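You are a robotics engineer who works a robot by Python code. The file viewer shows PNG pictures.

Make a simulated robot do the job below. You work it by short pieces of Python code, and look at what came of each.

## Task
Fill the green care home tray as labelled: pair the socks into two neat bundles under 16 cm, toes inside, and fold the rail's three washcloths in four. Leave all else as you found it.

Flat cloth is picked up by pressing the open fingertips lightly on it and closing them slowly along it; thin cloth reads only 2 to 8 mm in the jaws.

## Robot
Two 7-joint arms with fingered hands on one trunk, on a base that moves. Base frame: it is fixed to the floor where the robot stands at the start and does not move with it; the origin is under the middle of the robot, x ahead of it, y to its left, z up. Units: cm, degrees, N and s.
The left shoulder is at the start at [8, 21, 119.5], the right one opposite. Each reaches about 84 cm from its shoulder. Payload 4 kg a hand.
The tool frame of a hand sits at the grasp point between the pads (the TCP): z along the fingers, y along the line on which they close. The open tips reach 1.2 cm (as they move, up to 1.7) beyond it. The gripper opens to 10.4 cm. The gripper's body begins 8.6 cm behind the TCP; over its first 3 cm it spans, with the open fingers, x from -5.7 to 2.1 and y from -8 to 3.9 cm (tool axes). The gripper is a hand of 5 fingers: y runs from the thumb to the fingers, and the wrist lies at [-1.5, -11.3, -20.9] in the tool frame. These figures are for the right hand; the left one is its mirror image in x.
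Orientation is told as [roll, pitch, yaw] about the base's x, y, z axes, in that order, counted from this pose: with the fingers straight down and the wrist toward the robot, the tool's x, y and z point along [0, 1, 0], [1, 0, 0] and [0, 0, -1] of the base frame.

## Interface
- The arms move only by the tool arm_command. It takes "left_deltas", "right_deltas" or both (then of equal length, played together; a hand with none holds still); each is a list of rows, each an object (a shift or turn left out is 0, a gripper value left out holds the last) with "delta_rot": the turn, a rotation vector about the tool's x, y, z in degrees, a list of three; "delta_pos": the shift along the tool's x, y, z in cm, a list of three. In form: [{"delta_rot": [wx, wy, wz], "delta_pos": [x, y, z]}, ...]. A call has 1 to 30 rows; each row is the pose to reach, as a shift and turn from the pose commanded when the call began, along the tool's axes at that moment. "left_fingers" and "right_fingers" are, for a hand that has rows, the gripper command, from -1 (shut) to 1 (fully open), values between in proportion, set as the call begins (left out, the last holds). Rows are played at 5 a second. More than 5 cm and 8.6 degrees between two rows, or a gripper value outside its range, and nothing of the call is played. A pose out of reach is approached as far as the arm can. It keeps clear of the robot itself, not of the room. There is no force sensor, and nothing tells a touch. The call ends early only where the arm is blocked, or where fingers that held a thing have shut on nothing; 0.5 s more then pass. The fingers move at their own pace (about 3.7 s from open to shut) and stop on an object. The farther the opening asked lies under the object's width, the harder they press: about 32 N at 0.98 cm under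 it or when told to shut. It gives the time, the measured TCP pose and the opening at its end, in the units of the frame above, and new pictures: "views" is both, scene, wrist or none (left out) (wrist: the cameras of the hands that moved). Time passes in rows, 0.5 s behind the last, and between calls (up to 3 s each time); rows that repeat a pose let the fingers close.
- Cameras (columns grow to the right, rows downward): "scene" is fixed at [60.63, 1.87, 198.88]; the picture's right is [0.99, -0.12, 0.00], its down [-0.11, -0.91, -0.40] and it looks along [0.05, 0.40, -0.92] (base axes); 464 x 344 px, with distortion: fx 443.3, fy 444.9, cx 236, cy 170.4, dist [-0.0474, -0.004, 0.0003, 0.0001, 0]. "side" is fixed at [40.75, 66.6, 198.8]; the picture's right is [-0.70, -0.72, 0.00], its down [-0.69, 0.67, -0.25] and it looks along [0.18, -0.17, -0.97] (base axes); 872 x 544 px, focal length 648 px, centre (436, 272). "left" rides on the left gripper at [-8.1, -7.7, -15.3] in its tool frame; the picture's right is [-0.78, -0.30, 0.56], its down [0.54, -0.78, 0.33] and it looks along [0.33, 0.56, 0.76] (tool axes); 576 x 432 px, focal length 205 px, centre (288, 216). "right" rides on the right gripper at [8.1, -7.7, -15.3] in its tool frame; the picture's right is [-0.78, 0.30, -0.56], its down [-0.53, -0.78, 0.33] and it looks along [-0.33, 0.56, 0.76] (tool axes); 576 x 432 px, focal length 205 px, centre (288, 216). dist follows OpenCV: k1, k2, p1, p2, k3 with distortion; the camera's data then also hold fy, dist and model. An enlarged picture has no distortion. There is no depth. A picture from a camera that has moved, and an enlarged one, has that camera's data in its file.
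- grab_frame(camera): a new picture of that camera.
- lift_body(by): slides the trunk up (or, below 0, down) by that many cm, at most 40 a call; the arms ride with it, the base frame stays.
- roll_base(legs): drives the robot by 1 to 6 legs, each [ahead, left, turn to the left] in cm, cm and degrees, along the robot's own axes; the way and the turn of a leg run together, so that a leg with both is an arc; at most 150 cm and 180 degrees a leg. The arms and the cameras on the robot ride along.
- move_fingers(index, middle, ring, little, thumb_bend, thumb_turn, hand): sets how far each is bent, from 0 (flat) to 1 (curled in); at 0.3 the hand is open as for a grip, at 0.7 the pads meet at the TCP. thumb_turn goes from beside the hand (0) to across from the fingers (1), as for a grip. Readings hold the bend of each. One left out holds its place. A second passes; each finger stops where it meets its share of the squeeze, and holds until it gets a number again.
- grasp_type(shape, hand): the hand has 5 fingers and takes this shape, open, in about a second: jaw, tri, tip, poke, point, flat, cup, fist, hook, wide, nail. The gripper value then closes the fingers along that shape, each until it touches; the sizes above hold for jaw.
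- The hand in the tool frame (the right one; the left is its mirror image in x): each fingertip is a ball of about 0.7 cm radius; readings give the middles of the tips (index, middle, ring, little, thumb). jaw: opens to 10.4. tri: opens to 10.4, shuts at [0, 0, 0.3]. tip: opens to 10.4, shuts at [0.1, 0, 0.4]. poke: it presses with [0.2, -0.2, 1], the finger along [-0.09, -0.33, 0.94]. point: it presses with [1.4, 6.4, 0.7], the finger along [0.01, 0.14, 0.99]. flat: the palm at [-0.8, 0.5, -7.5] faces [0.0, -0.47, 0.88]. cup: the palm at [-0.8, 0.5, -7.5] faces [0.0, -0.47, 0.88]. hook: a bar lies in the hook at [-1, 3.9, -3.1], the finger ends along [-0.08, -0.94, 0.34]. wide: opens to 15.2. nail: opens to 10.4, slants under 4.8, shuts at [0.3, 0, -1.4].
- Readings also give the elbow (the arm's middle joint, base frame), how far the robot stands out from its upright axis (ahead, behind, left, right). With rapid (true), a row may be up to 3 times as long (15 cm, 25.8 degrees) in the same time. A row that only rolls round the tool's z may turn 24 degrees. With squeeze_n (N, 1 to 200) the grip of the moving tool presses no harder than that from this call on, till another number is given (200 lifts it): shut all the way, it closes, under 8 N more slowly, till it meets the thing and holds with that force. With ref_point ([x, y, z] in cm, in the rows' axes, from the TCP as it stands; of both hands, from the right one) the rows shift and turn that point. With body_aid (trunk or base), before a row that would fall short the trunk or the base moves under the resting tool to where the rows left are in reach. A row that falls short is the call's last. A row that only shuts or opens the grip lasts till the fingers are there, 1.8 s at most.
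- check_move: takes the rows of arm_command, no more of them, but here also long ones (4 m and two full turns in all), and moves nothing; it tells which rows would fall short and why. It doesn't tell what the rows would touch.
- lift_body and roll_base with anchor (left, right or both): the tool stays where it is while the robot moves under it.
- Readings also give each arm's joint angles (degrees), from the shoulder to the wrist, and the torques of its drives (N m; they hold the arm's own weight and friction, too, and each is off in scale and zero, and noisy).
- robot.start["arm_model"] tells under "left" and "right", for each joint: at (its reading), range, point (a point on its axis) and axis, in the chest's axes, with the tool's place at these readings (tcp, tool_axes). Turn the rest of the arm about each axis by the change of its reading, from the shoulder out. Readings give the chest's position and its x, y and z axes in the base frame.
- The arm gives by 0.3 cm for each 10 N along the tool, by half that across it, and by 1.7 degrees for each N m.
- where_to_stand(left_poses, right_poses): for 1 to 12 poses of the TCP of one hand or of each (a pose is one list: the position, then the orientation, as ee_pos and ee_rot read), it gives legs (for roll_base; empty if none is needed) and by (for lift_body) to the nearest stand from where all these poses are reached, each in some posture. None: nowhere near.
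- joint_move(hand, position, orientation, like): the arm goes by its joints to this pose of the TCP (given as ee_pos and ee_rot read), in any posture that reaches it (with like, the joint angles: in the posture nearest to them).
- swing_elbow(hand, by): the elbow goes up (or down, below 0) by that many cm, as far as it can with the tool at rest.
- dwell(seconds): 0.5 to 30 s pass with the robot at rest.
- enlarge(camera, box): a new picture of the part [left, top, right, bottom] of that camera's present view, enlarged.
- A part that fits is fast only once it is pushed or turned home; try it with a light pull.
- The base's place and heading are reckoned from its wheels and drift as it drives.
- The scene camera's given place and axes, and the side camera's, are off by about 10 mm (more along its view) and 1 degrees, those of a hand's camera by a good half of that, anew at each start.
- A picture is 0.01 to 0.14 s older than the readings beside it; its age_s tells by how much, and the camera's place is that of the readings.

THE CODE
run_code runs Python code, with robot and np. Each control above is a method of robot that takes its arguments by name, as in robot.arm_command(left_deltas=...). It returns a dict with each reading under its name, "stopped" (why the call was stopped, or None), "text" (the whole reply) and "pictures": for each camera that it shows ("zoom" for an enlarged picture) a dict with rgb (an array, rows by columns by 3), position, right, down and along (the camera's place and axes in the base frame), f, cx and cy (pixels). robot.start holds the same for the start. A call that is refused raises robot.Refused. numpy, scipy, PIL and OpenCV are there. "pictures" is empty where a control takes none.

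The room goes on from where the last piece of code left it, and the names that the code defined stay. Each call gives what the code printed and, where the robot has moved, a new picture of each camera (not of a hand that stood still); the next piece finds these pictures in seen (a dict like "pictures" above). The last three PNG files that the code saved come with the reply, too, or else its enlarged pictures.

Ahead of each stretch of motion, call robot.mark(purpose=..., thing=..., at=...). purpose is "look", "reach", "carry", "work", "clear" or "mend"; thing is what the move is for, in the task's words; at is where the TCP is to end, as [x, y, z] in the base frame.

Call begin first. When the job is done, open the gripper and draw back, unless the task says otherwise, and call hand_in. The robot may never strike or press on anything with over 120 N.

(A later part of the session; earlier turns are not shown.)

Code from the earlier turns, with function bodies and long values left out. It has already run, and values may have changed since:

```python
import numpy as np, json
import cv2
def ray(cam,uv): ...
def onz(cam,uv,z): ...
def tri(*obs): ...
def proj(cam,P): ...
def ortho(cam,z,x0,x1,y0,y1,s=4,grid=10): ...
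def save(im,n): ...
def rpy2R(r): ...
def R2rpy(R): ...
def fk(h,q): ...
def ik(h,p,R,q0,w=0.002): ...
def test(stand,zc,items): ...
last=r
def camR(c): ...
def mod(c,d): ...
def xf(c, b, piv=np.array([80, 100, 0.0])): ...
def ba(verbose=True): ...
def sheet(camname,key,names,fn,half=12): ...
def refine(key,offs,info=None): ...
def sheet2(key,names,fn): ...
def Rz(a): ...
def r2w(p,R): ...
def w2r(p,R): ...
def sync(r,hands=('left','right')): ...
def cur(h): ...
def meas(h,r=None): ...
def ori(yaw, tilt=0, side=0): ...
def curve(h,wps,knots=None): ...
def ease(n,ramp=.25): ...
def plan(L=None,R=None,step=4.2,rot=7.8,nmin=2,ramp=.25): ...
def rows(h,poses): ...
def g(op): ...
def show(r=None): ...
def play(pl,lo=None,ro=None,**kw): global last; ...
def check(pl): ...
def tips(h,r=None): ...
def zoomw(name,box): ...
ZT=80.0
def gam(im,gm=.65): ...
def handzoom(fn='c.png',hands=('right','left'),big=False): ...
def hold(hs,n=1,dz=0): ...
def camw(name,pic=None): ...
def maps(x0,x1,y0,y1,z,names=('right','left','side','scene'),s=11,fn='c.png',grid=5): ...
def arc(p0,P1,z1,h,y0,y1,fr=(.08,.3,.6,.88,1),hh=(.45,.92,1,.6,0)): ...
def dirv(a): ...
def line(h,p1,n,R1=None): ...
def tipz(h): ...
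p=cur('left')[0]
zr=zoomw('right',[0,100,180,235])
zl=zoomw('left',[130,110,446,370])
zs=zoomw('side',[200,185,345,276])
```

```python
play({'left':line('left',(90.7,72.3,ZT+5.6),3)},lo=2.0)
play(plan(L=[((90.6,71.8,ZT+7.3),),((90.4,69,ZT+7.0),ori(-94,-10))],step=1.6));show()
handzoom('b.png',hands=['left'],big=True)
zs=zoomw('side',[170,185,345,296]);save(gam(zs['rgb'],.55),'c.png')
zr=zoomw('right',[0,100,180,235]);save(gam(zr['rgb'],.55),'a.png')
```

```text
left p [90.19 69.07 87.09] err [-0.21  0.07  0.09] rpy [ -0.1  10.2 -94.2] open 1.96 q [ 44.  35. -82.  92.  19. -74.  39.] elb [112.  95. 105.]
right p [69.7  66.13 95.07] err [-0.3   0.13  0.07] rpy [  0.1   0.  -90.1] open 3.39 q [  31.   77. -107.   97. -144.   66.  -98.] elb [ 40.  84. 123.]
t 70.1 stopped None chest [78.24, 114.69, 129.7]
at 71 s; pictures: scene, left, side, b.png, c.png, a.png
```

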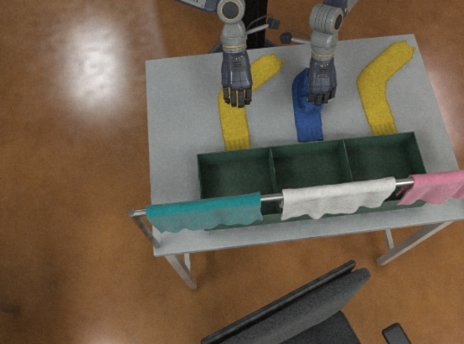

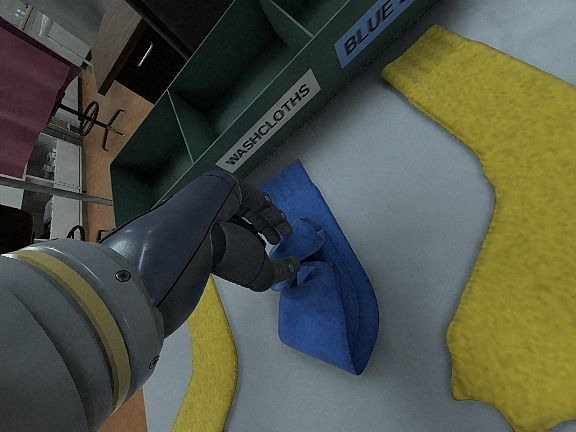

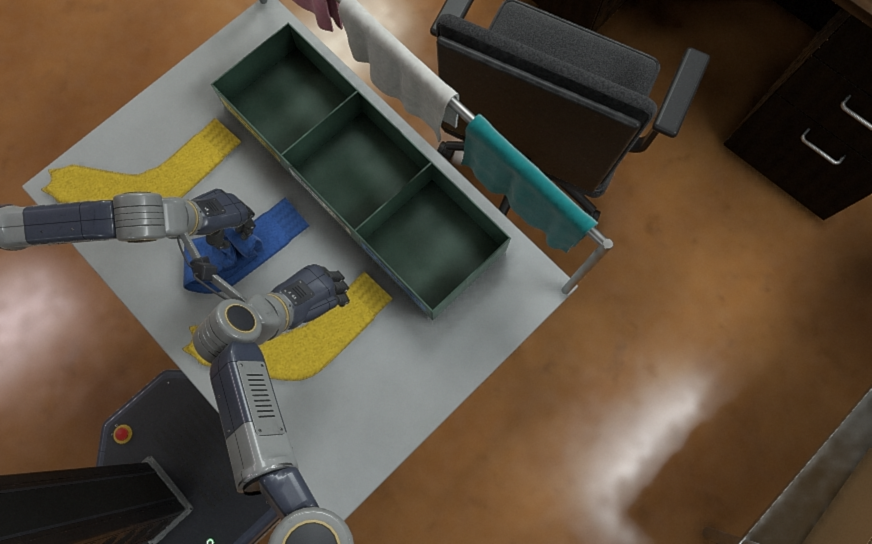

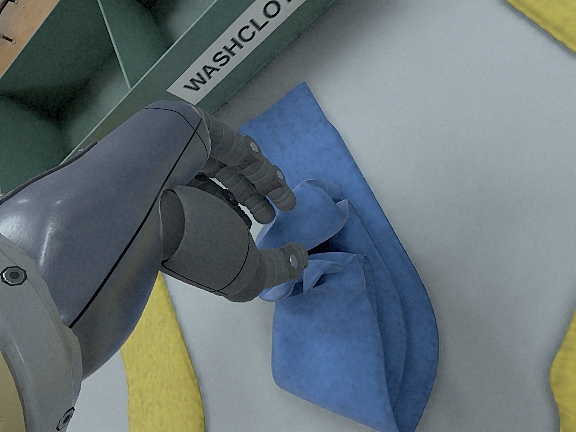

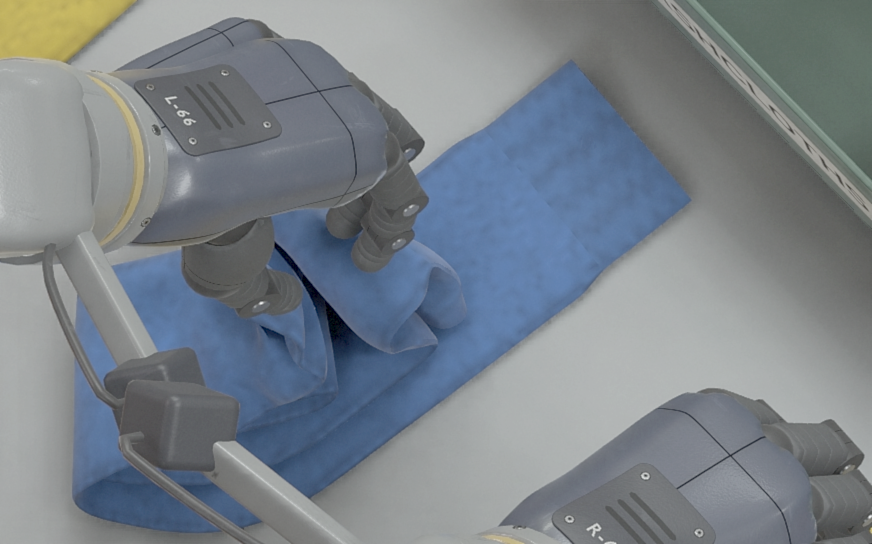

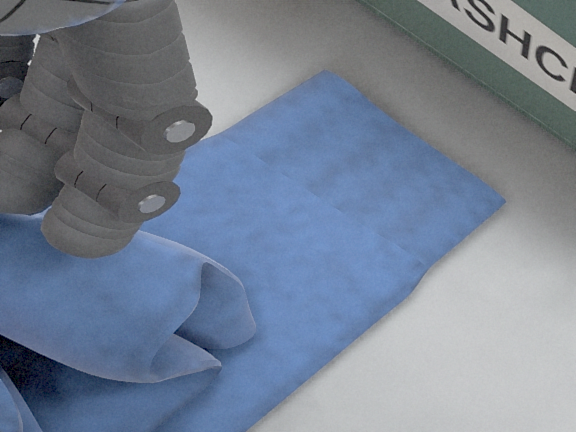

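```python
zl=zoomw('left',[130,110,446,370])
print('peak',tri((zr,(205,262)),(zs,(432,267))))
print('corner',tri((zr,(250,340)),(zs,(466,316))),tri((zr,(222,348)),(zs,(444,329))))
print('fold',tri((zr,(220,368)),(zs,(437,345))),tri((zr,(220,368)),(zl,(346,199))))
print('bulge',tri((zr,(152,382)),(zs,(392,352))))
print(tips('left'))
zc=zoomw('scene',[275,65,352,122]);save(gam(zc['rgb'],.55),'a.png')
save(gam(zoomw('left',[245,195,355,280])['rgb'],.5),'b.png')
```

```text
peak (array([88.65, 66.22, 84.06]), [0.04, 0.04])
corner (array([88.16, 66.56, 79.24]), [0.07, 0.07]) (array([87.89, 67.5 , 80.69]), [0.03, 0.03])
fold (array([87.45, 68.12, 80.95]), [0.01, 0.01]) (array([87.22, 68.2 , 81.69]), [0.07, 0.07])
bulge (array([87.78, 69.51, 82.52]), [0.04, 0.04])
[[89.47 67.49 86.45]
 [91.16 67.31 86.35]
 [92.78 67.13 86.77]
 [94.27 66.54 88.04]
 [90.31 70.95 87.12]]
at 71 s; pictures: a.png, b.png
```

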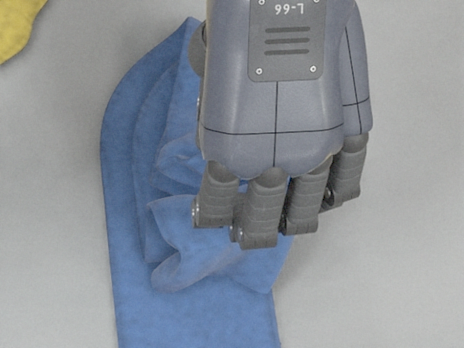

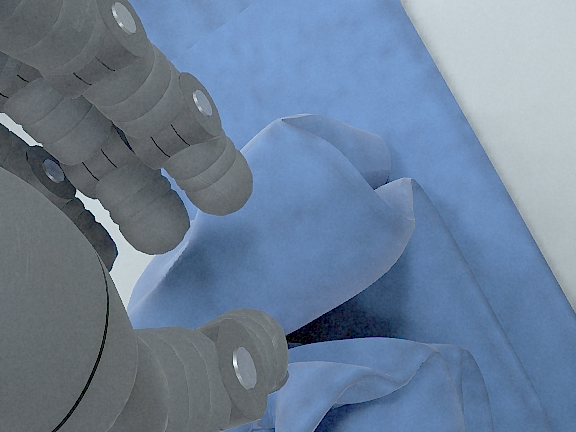

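```python
robot.mark(purpose='mend',thing='upper blue cuff slid back: fold it over the toes',at=[90.3,72.5,ZT+4.5])
play(plan(L=[((90.7,66.2,ZT+5.2),ori(-94,-3)),((90.7,65.9,ZT+2.6),ori(-94,0))],step=1.8))
play({'left':line('left',(90.7,66.2,ZT+2.6),4)},lo=0)
play(plan(L=[((90.7,66.6,ZT+5.3),),((90.7,69.5,ZT+7.6),),((90.9,73.3,ZT+7.0),),((91.1,75.6,ZT+4.7),)],step=2));show()
handzoom('b.png',hands=['left'],big=True)
zs=zoomw('side',[170,185,345,296]);save(gam(zs['rgb'],.55),'c.png')
zc=zoomw('scene',[275,55,352,112]);save(gam(zc['rgb'],.55),'a.png')
```

```text
left p [90.93 75.74 84.81] err [-0.17  0.14  0.11] rpy [  0.    0.  -94.2] open 0.0 q [  81.   27. -119.  105.   -2.  -63.   45.] elb [114. 105. 104.]
right p [69.71 66.14 95.07] err [-0.29  0.14  0.07] rpy [  0.1   0.  -90.1] open 3.39 q [  31.   76. -107.   97. -144.   65.  -98.] elb [ 40.  84. 123.]
t 76.3 stopped None chest [78.26, 114.76, 129.73]
at 77 s; pictures: scene, left, side, b.png, c.png, a.png
```

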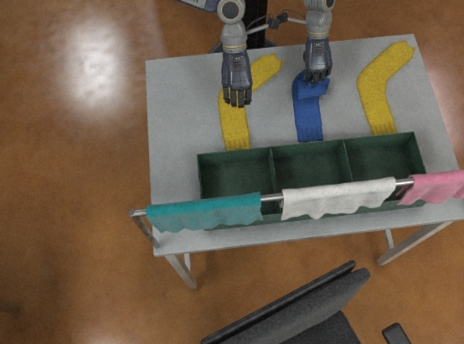

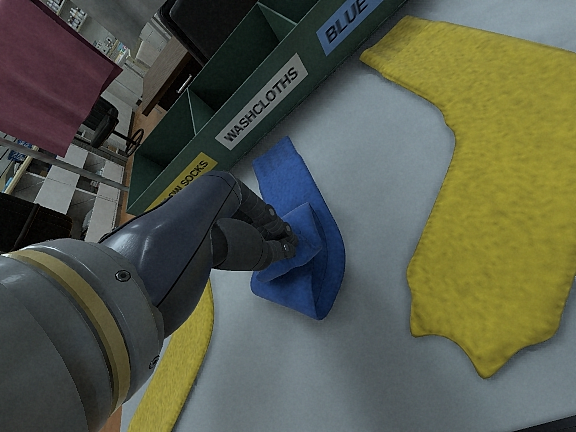

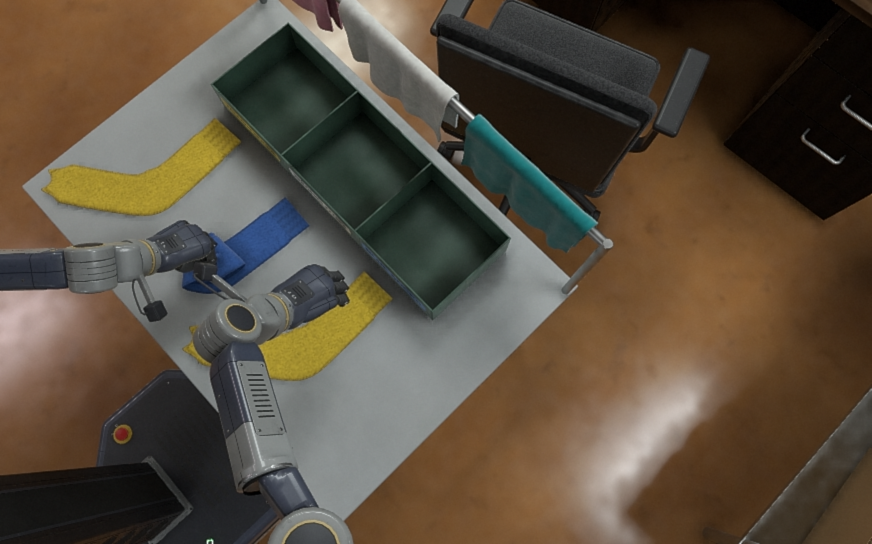

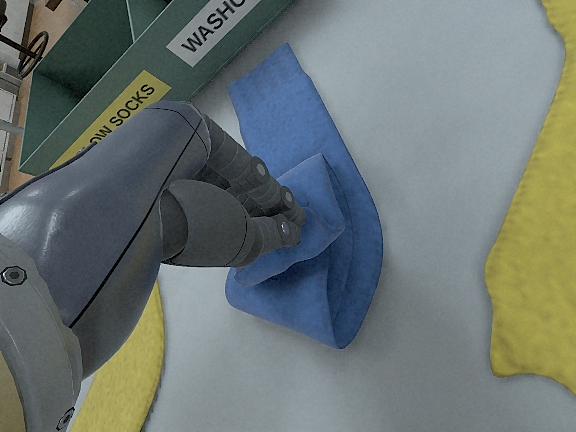

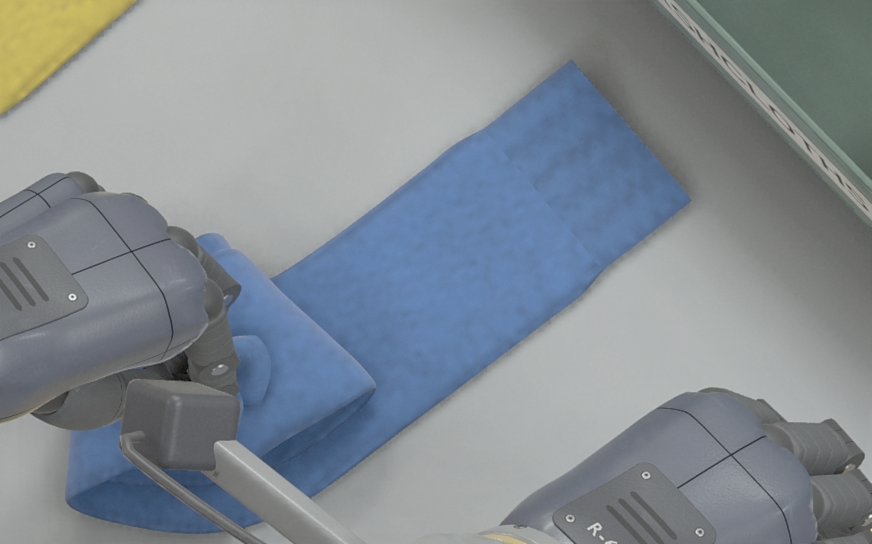

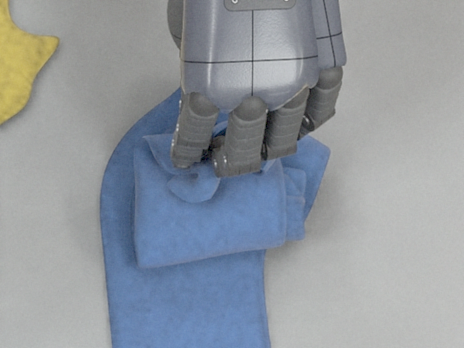

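```python
robot.mark(purpose='work',thing='stroke the upper blue cuff flat',at=[91,79,ZT+4])
play({'left':line('left',(91.0,74.0,ZT+4.9),6,ori(-94,8))},lo=3.0)
play(plan(L=[((91.0,74.3,ZT+4.5),ori(-94,-6)),((91.2,77.5,ZT+4.2),ori(-94,-12)),((91.5,82.6,ZT+3.9),),((91.5,83.4,ZT+7),)],step=1.6));show()
handzoom('b.png',hands=['left'],big=True)
zs=zoomw('side',[170,185,345,296]);save(gam(zs['rgb'],.55),'c.png')
zc=zoomw('scene',[275,55,352,112]);save(gam(zc['rgb'],.55),'a.png')
```

```text
left p [91.28 83.54 87.08] err [-0.22  0.14  0.08] rpy [  0.3  12.  -94. ] open 2.95 q [  85.   30. -125.  117.    7.  -80.   45.] elb [115. 106. 104.]
right p [69.7  66.14 95.08] err [-0.3   0.14  0.08] rpy [  0.1   0.  -90.1] open 3.39 q [  31.   77. -107.   97. -144.   65.  -98.] elb [ 40.  84. 123.]
t 82.2 stopped None chest [78.26, 114.77, 129.68]
at 82 s; pictures: scene, left, side, b.png, c.png, a.png
```

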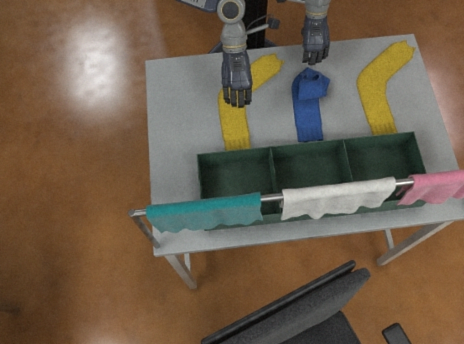

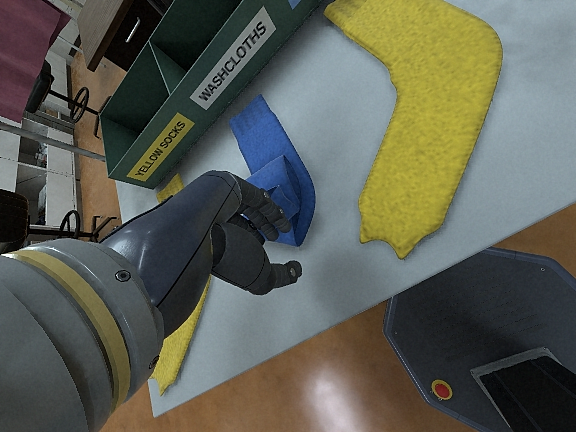

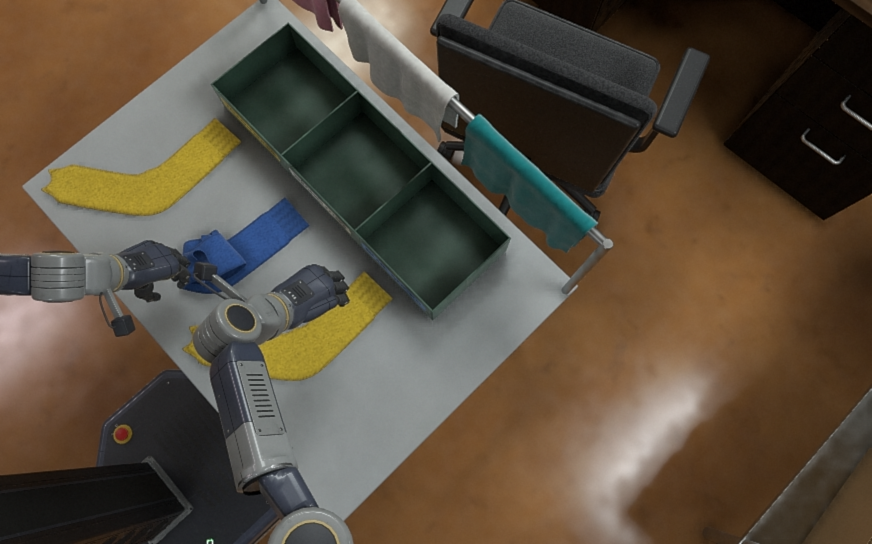

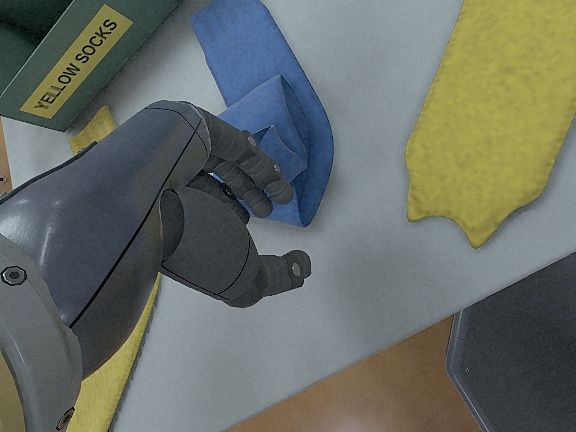

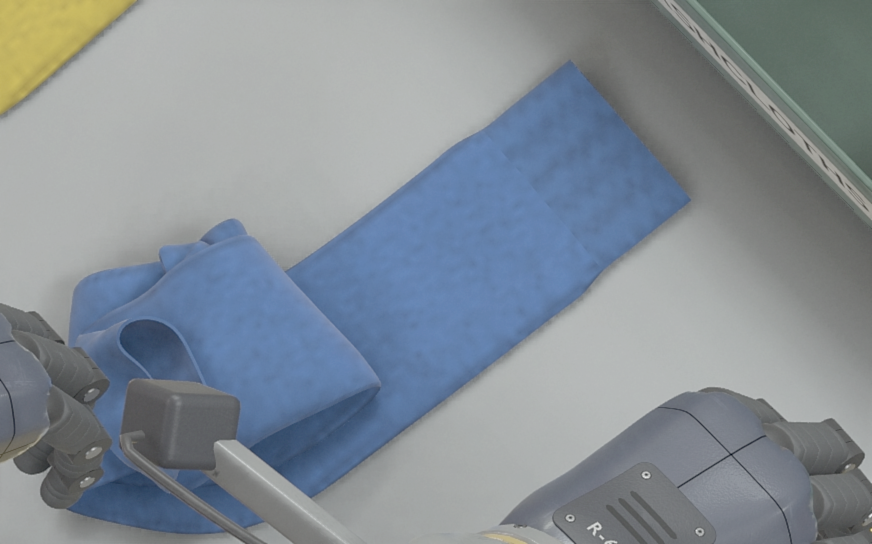

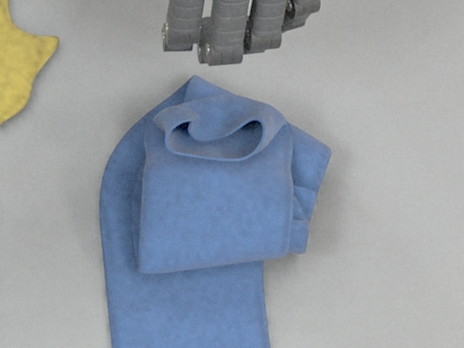

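```python
zs=zoomw('side',[250,230,395,321])
im=gam(zs['rgb'],.55);p,Rm=meas('right')
for zz in(-2,-4,-6,-8,-10):
    for yy in(3,4,5,6,7):
        u=proj(zs,p+Rm@np.array([-1,yy,zz]));cv2.circle(im,(int(u[0]),int(u[1])),2,(255,0,0) if yy!=5 else (0,255,0),-1)
save(im,'a.png')
zs=zoomw('side',[190,60,460,330]);save(gam(ortho(zs,88.5,52,120,48,58,s=14,grid=2),.55),'b.png')
save(gam(ortho(zoomw('side',[170,170,345,280]),ZT+.5,80,102,50,85,s=22,grid=2),.55),'c.png')
```

```text
at 82 s; pictures: a.png, b.png, c.png
```

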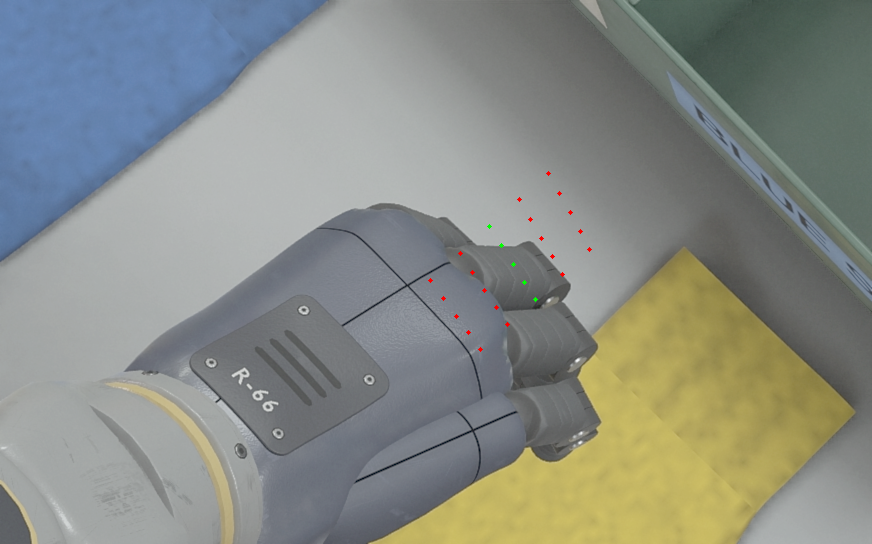

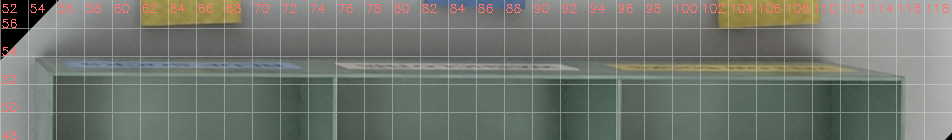

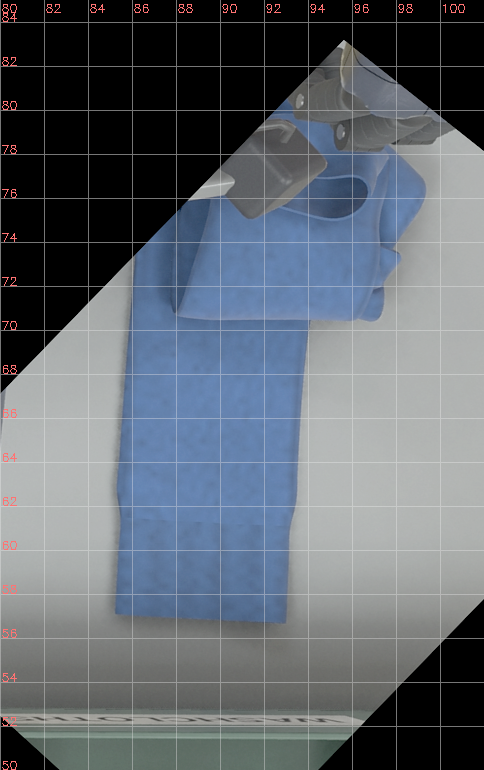

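```python
robot.mark(purpose='reach',thing='lower blue cuff',at=[89.6,56.2,ZT+1.2])
pl=plan(L=[((98,83,ZT+13),ori(-105,-4)),((112,78,ZT+15),ori(-120,0)),((114,77,ZT+15),ori(-122,0))],
        R=[((82,62,ZT+11),ori(-93,2)),((89.6,59.1,ZT+4),ori(-94,2)),((89.6,59.05,ZT+1.8),)],step=3.2);check(pl)
play(pl,lo=4,ro=2.2);
robot.mark(purpose='work',thing='fold the lower blue cuff over the bundle',at=[91.3,73,ZT+5])
play({'right':line('right',(89.6,59.05,ZT+1.15),2)});show();print(tipz('right'))
play({'right':line('right',(89.65,60.0,ZT+1.15),5)},ro=0);show();print(last['right_fingertips'])
handzoom('b.png',hands=['right'])
```

```text
14 rows: every row is in reach
left fingertips at the last pose, as now bent (base frame): [[111.2, 72.5, 94.7], [112.6, 71.6, 94.7], [113.9, 70.6, 95.1], [115.2, 69.6, 96.3], [114.1, 76.0, 94.8]]
right fingertips at the last pose, as now bent (base frame): [[88.7, 53.9, 81.6], [87.0, 54.0, 81.7], [85.3, 54.1, 82.0], [83.8, 54.1, 83.2], [88.5, 58.7, 81.5]]
left p [113.89  77.15  95.14] err [-0.11  0.15  0.14] rpy [   0.    -0.2 -121.8] open 3.89 q [  96.   79. -111.  103.   93.  -38.  -31.] elb [128. 111. 125.]
right p [89.43 59.11 81.35] err [-0.17  0.06  0.2 ] rpy [  0.   -2.3 -94.1] open 2.24 q [ -22.   62. -100.   31. -143.   50.  -92.] elb [ 65.  82. 116.]
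t 86.4 stopped None chest [78.46, 114.81, 129.74]
[80.35 80.41 80.65 81.97 80.21]
left p [113.9   77.12  95.12] err [-0.1   0.12  0.12] rpy [  -0.1   -0.1 -121.8] open 3.89 q [  96.   79. -111.  103.   93.  -38.  -31.] elb [128. 111. 125.]
right p [89.44 59.98 81.41] err [-0.21 -0.02  0.26] rpy [  0.1  -2.2 -94.1] open 0.0 q [ -21.   62. -101.   34. -144.   51.  -90.] elb [ 64.  82. 116.]
t 87.9 stopped None chest [78.47, 114.79, 129.73]
[[0.71, 0.67, 0.53], [-1.17, 0.28, 0.4], [-2.77, -0.04, 0.01], [-4.22, 0.1, -1.15], [0.0, -0.74, 0.41]]
at 88 s; pictures: scene, right, left, side, b.png
```

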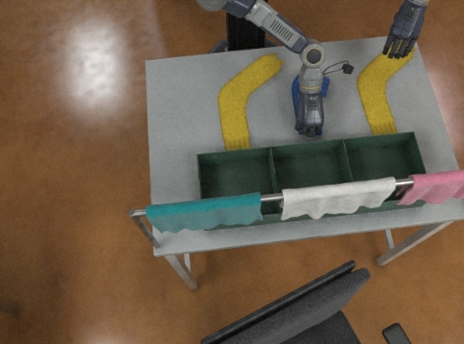

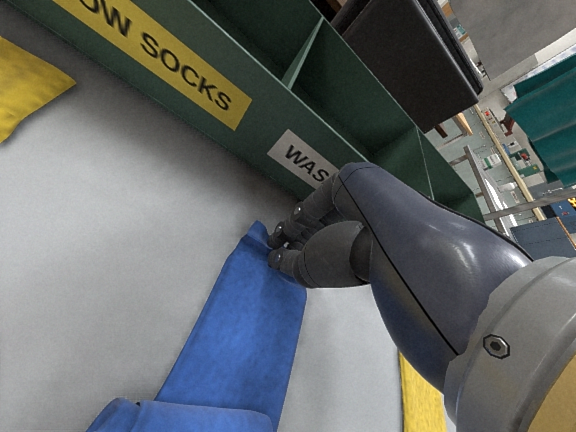

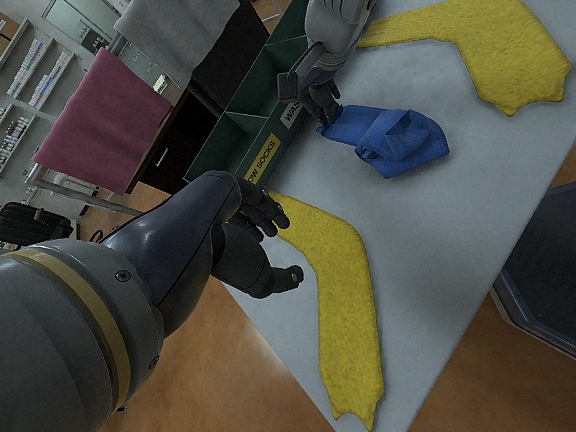

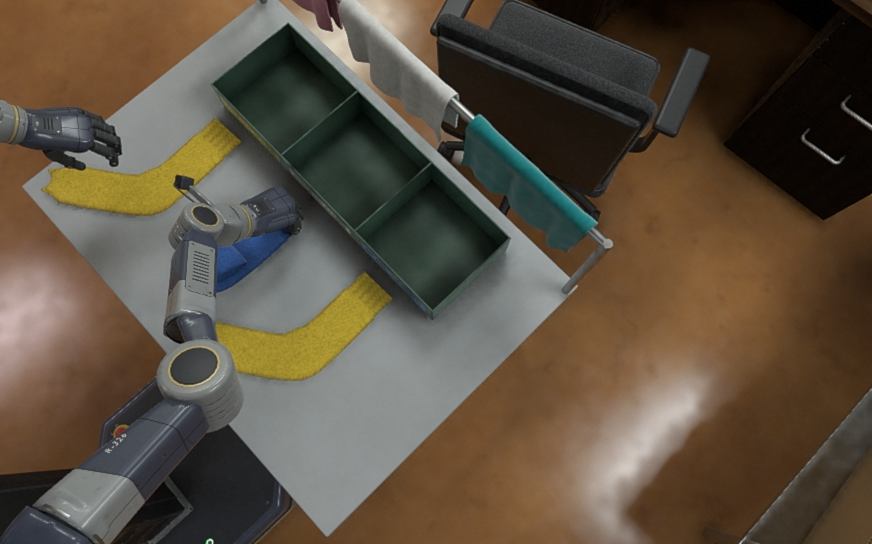

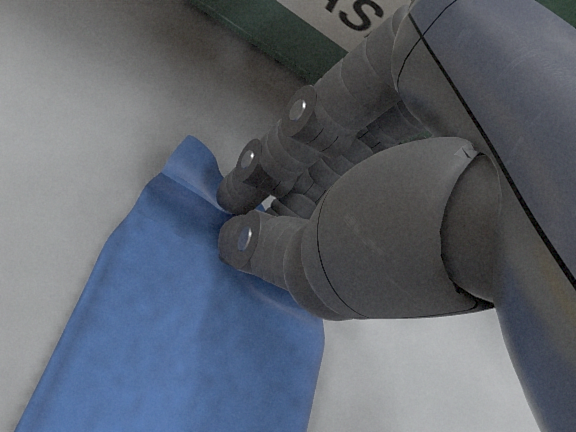

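```python
play(plan(R=[((89.7,61,ZT+4.6),),((90.4,65.5,ZT+8.2),),((91.6,71.5,ZT+8.4),ori(-97,0)),((92.8,76.6,ZT+5.2),ori(-100,0))],step=2.4));show()
handzoom('b.png',hands=['right'],big=True)
save(gam(zoomw('left',[330,70,490,190])['rgb'],.5),'a.png')
zc=zoomw('scene',[275,55,352,112]);save(gam(zc['rgb'],.55),'c.png')
```

```text
left p [113.89  77.11  95.12] err [-0.11  0.11  0.12] rpy [  -0.1   -0.1 -121.8] open 3.89 q [  96.   79. -111.  103.   93.  -38.  -31.] elb [128. 111. 125.]
right p [92.6  76.67 85.25] err [-0.2   0.07  0.05] rpy [   0.     0.1 -100.1] open 0.0 q [ -22.   66. -107.   67. -144.   80.  -63.] elb [ 65.  81. 118.]
t 91.9 stopped None chest [78.48, 114.79, 129.78]
at 92 s; pictures: scene, right, side, b.png, a.png, c.png
```

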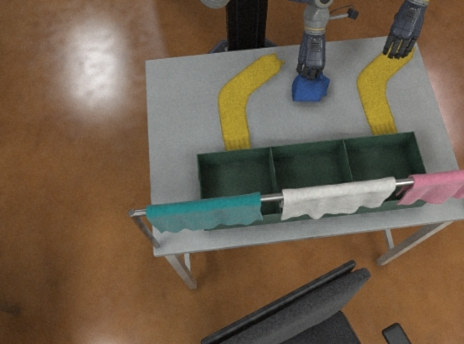

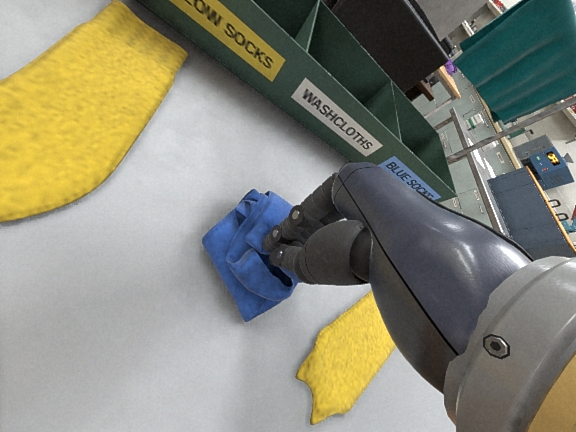

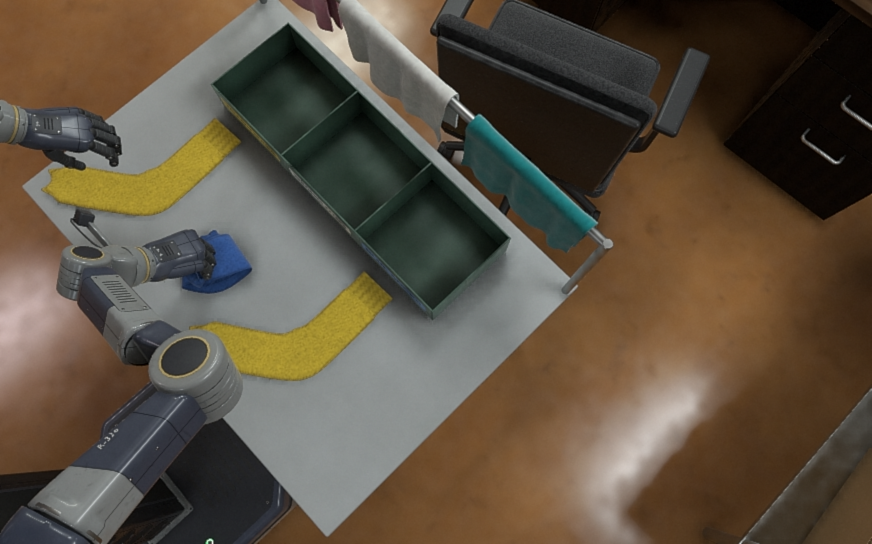

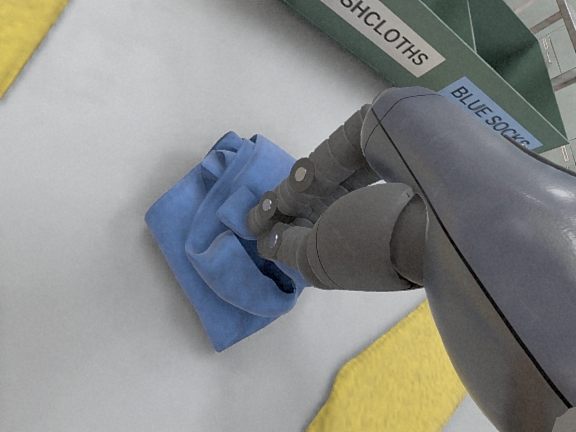

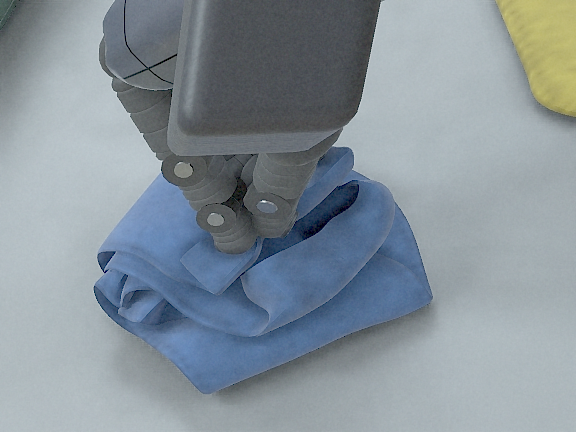

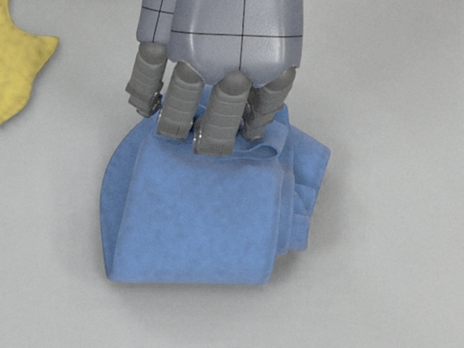

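```python
play({'right':line('right',(93.0,77.8,ZT+4.9),2,ori(-100,-5))})
play({'right':line('right',(93.0,77.6,ZT+5.6),3,ori(-100,-10))},ro=2.0)
save(gam(zoomw('left',[330,70,490,190])['rgb'],.5),'a.png')
play(plan(R=[((92.9,77.2,ZT+4.9),),((93.2,79.5,ZT+3.9),),((93.8,83.5,ZT+3.3),),((94,85,ZT+6.5),)],step=1.5),ro=4);show()
save(gam(zoomw('left',[330,70,490,190])['rgb'],.5),'b.png')
zc=zoomw('scene',[275,55,352,112]);save(gam(zc['rgb'],.55),'c.png')
```

```text
left p [113.9   77.11  95.13] err [-0.1   0.11  0.13] rpy [  -0.1   -0.1 -121.8] open 3.89 q [  96.   79. -111.  103.   93.  -38.  -31.] elb [128. 111. 125.]
right p [93.75 85.04 86.57] err [-0.25  0.04  0.07] rpy [  -0.1    9.8 -100.1] open 4.09 q [ -23.   65. -103.   76. -137.   85.  -61.] elb [ 65.  81. 117.]
t 96.3 stopped None chest [78.48, 114.8, 129.68]
at 97 s; pictures: scene, right, side, a.png, b.png, c.png
```

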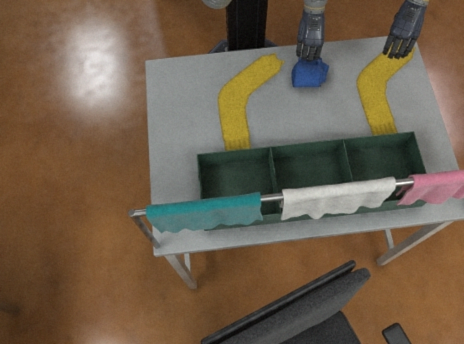

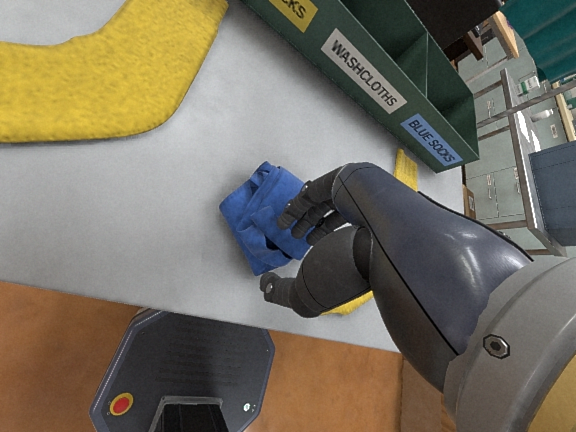

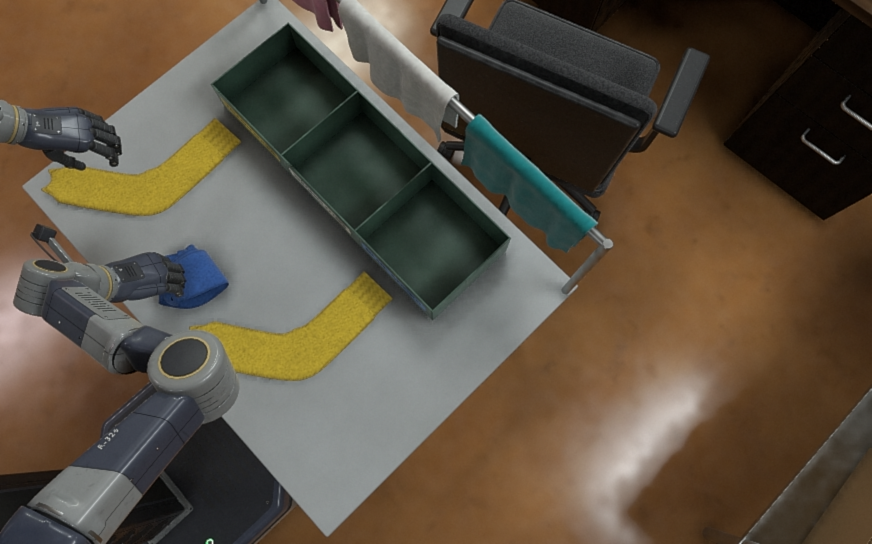

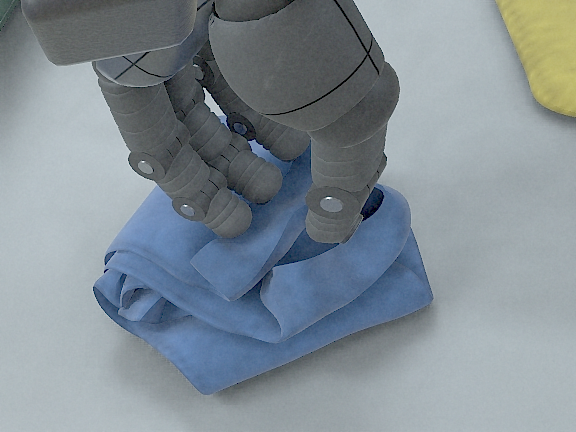

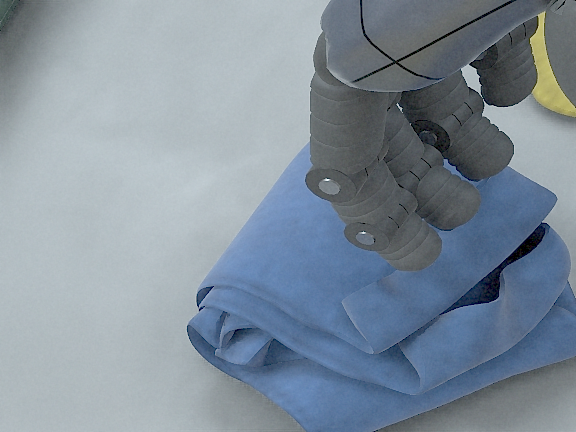

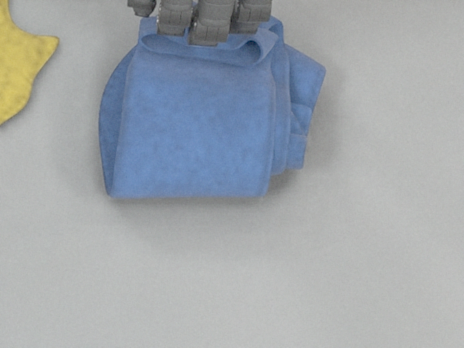

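```python
maps(80,105,68,93,ZT+1.5,s=18,grid=5)
zl=zoomw('left',[330,70,520,212]);save(gam(zl['rgb'],.5),'b.png')
for yaw,tilt in((-90,0),(-90,12),(-80,15)):
    pl=plan(R=[((92,79.5,ZT+1.4),ori(-96,0)),((90,76,ZT+16),),((66,45,ZT+16),ori(yaw,tilt)),((66,44,ZT+2.2),)]);print(yaw,tilt);check(pl)
```

```text
-90 0
33 rows: right hand would fall short: row 28, 29, 30 (row 28: joint 4 at its end (1 is at the shoulder); short by 1.3 cm and 0.0 degrees; the last pose is in reach with the trunk moved by -5.0 cm; with body_aid the robot looks for a place from which the rows are in reach)
right fingertips at the last pose, as now bent (base frame): [[65.1, 38.8, 81.9], [63.4, 38.8, 81.9], [61.8, 38.8, 82.3], [60.3, 38.6, 83.5], [64.5, 44.3, 82.0]]
-90 12
33 rows: every row is in reach
right fingertips at the last pose, as now bent (base frame): [[65.1, 38.8, 82.5], [63.4, 38.8, 82.5], [61.8, 38.9, 82.8], [60.3, 39.0, 84.1], [64.5, 44.2, 81.4]]
-80 15
33 rows: every row is in reach
right fingertips at the last pose, as now bent (base frame): [[65.5, 38.9, 82.6], [63.9, 38.6, 82.6], [62.3, 38.5, 83.0], [60.8, 38.4, 84.2], [64.1, 44.1, 81.3]]
at 97 s; pictures: scene, side, c.png, b.png
```

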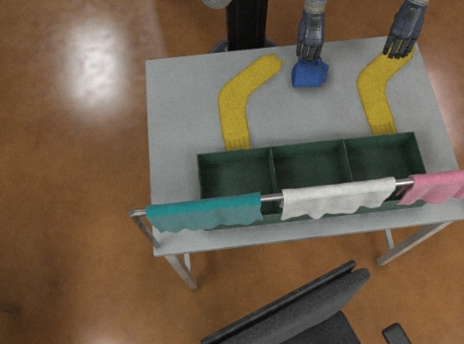

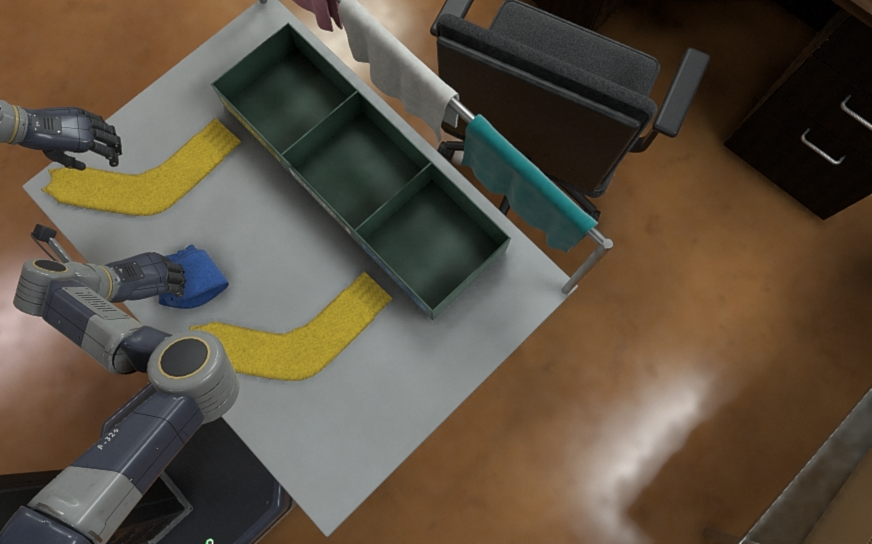

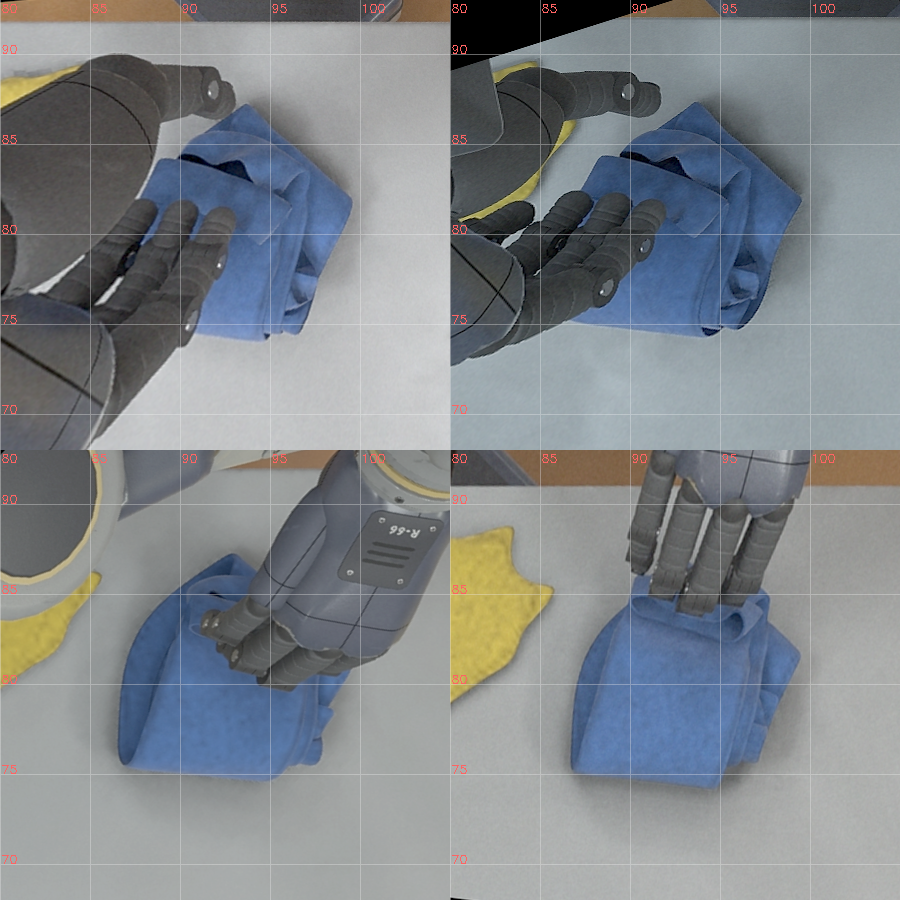

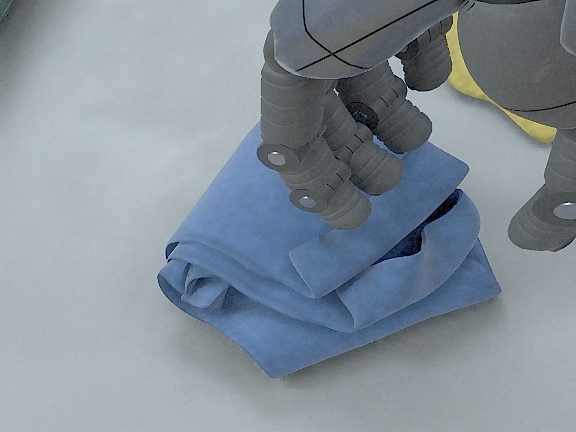

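```python
robot.mark(purpose='reach',thing='blue sock bundle',at=[92.4,78,ZT+1.5])
last=robot.grasp_type(shape='wide',hand='right');print(last['right_opening'],last['right_fingertips'])
def gw(op): return op*10.4/15.2
play(plan(R=[((93.2,81.5,ZT+6.5),ori(-96,0)),((93.1,80.8,ZT+4),),((93.1,80.7,ZT+1.45),)],step=2),ro=gw(14.2));show();print(last['right_fingertips'],tipz('right'))
save(gam(zoomw('left',[300,40,540,220])['rgb'],.5),'a.png')
```

```text
14.85 [[0.56, 8.17, -1.38], [-1.06, 7.97, -1.11], [-2.76, 7.95, -1.42], [-4.6, 7.36, -3.23], [0.06, -8.31, -1.29]]
left p [113.9   77.11  95.11] err [-0.1   0.11  0.11] rpy [  -0.1   -0.1 -121.8] open 3.89 q [  96.   79. -111.  103.   93.  -38.  -31.] elb [128. 111. 125.]
right p [92.9  80.76 81.49] err [-0.2   0.06  0.04] rpy [  0.    0.  -95.9] open 14.19 q [ -26.   64. -114.   68. -144.   76.  -57.] elb [ 66.  82. 117.]
t 100.0 stopped None chest [78.5, 114.8, 129.72]
[[0.54, 7.84, -1.03], [-1.02, 7.81, -0.94], [-2.7, 7.87, -1.31], [-4.36, 7.37, -3.41], [-0.06, -7.95, -1.04]] [81.82 81.73 82.1  84.2  81.83]
at 100 s; pictures: scene, right, side, a.png
```

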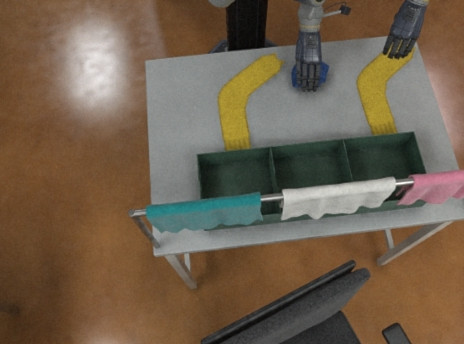

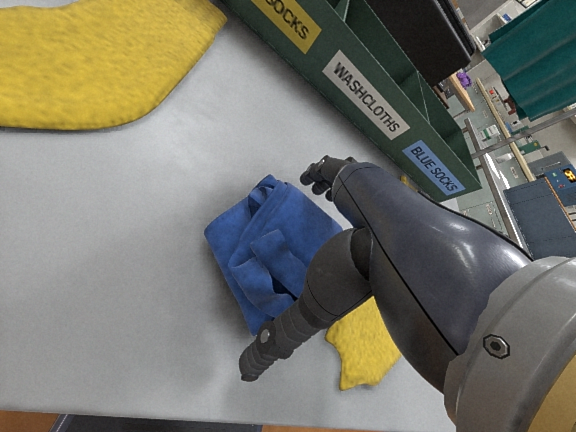

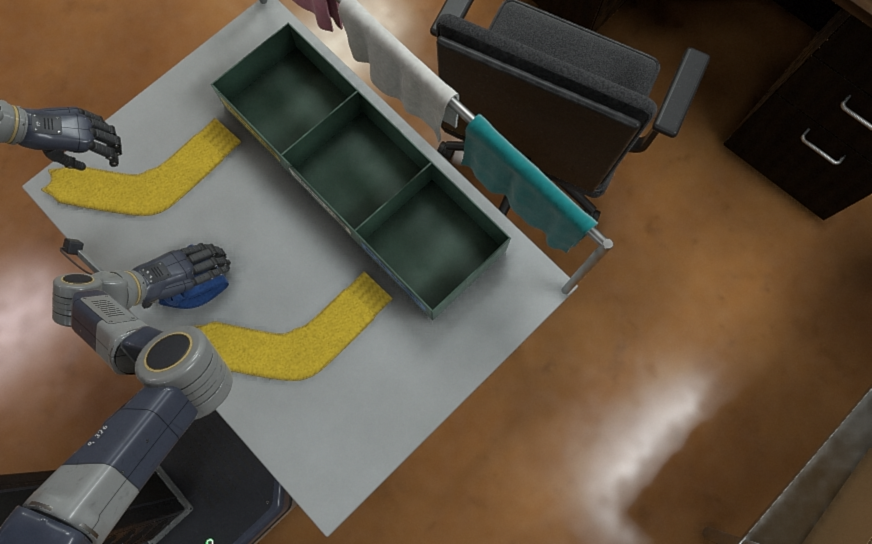

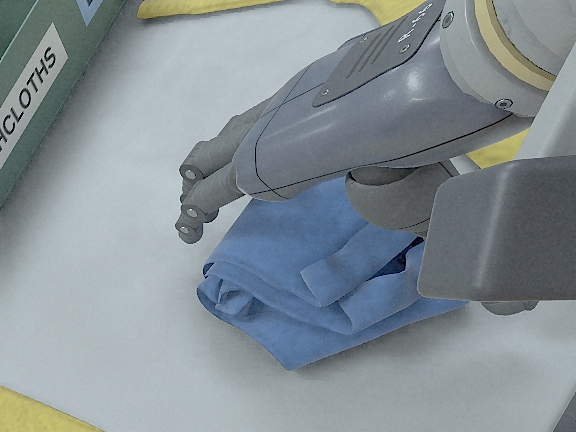

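```python
play({'right':line('right',(93.1,80.7,ZT+.6),2)},ro=gw(13.2));print(last['right_opening'],last['right_fingertips'],tipz('right'))
pl={'right':line('right',(93.1,80.7,ZT+1.4),4)};pl['right']+= [pl['right'][-1]]*9
play(pl,ro=gw(5.5),squeeze_n=8);show();print(last['right_fingertips'],tipz('right'))
save(gam(zoomw('left',[300,40,540,220])['rgb'],.5),'a.png')
handzoom('b.png',hands=['right'],big=True)
```

```text
13.22 [[0.62, 6.77, -0.38], [-1.09, 7.12, -0.51], [-2.78, 7.37, -0.92], [-4.28, 6.99, -2.89], [-0.01, -6.9, -0.31]] [80.38 80.51 80.92 82.89 80.31]
left p [113.9   77.12  95.12] err [-0.1   0.12  0.12] rpy [  -0.1   -0.1 -121.8] open 3.89 q [  96.   79. -111.  103.   93.  -38.  -31.] elb [128. 111. 125.]
right p [92.9  80.81 81.46] err [-0.2   0.11  0.06] rpy [  0.    0.  -95.9] open 3.63 q [ -26.   64. -114.   68. -144.   76.  -57.] elb [ 66.  82. 117.]
t 104.1 stopped None chest [78.49, 114.8, 129.72]
[[0.56, 2.22, 0.37], [-1.1, 2.2, 0.43], [-2.73, 1.69, 0.14], [-4.27, 1.81, -1.15], [-0.03, -3.01, 0.28]] [80.39 80.33 80.62 81.91 80.48]
at 104 s; pictures: scene, right, side, a.png, b.png
```

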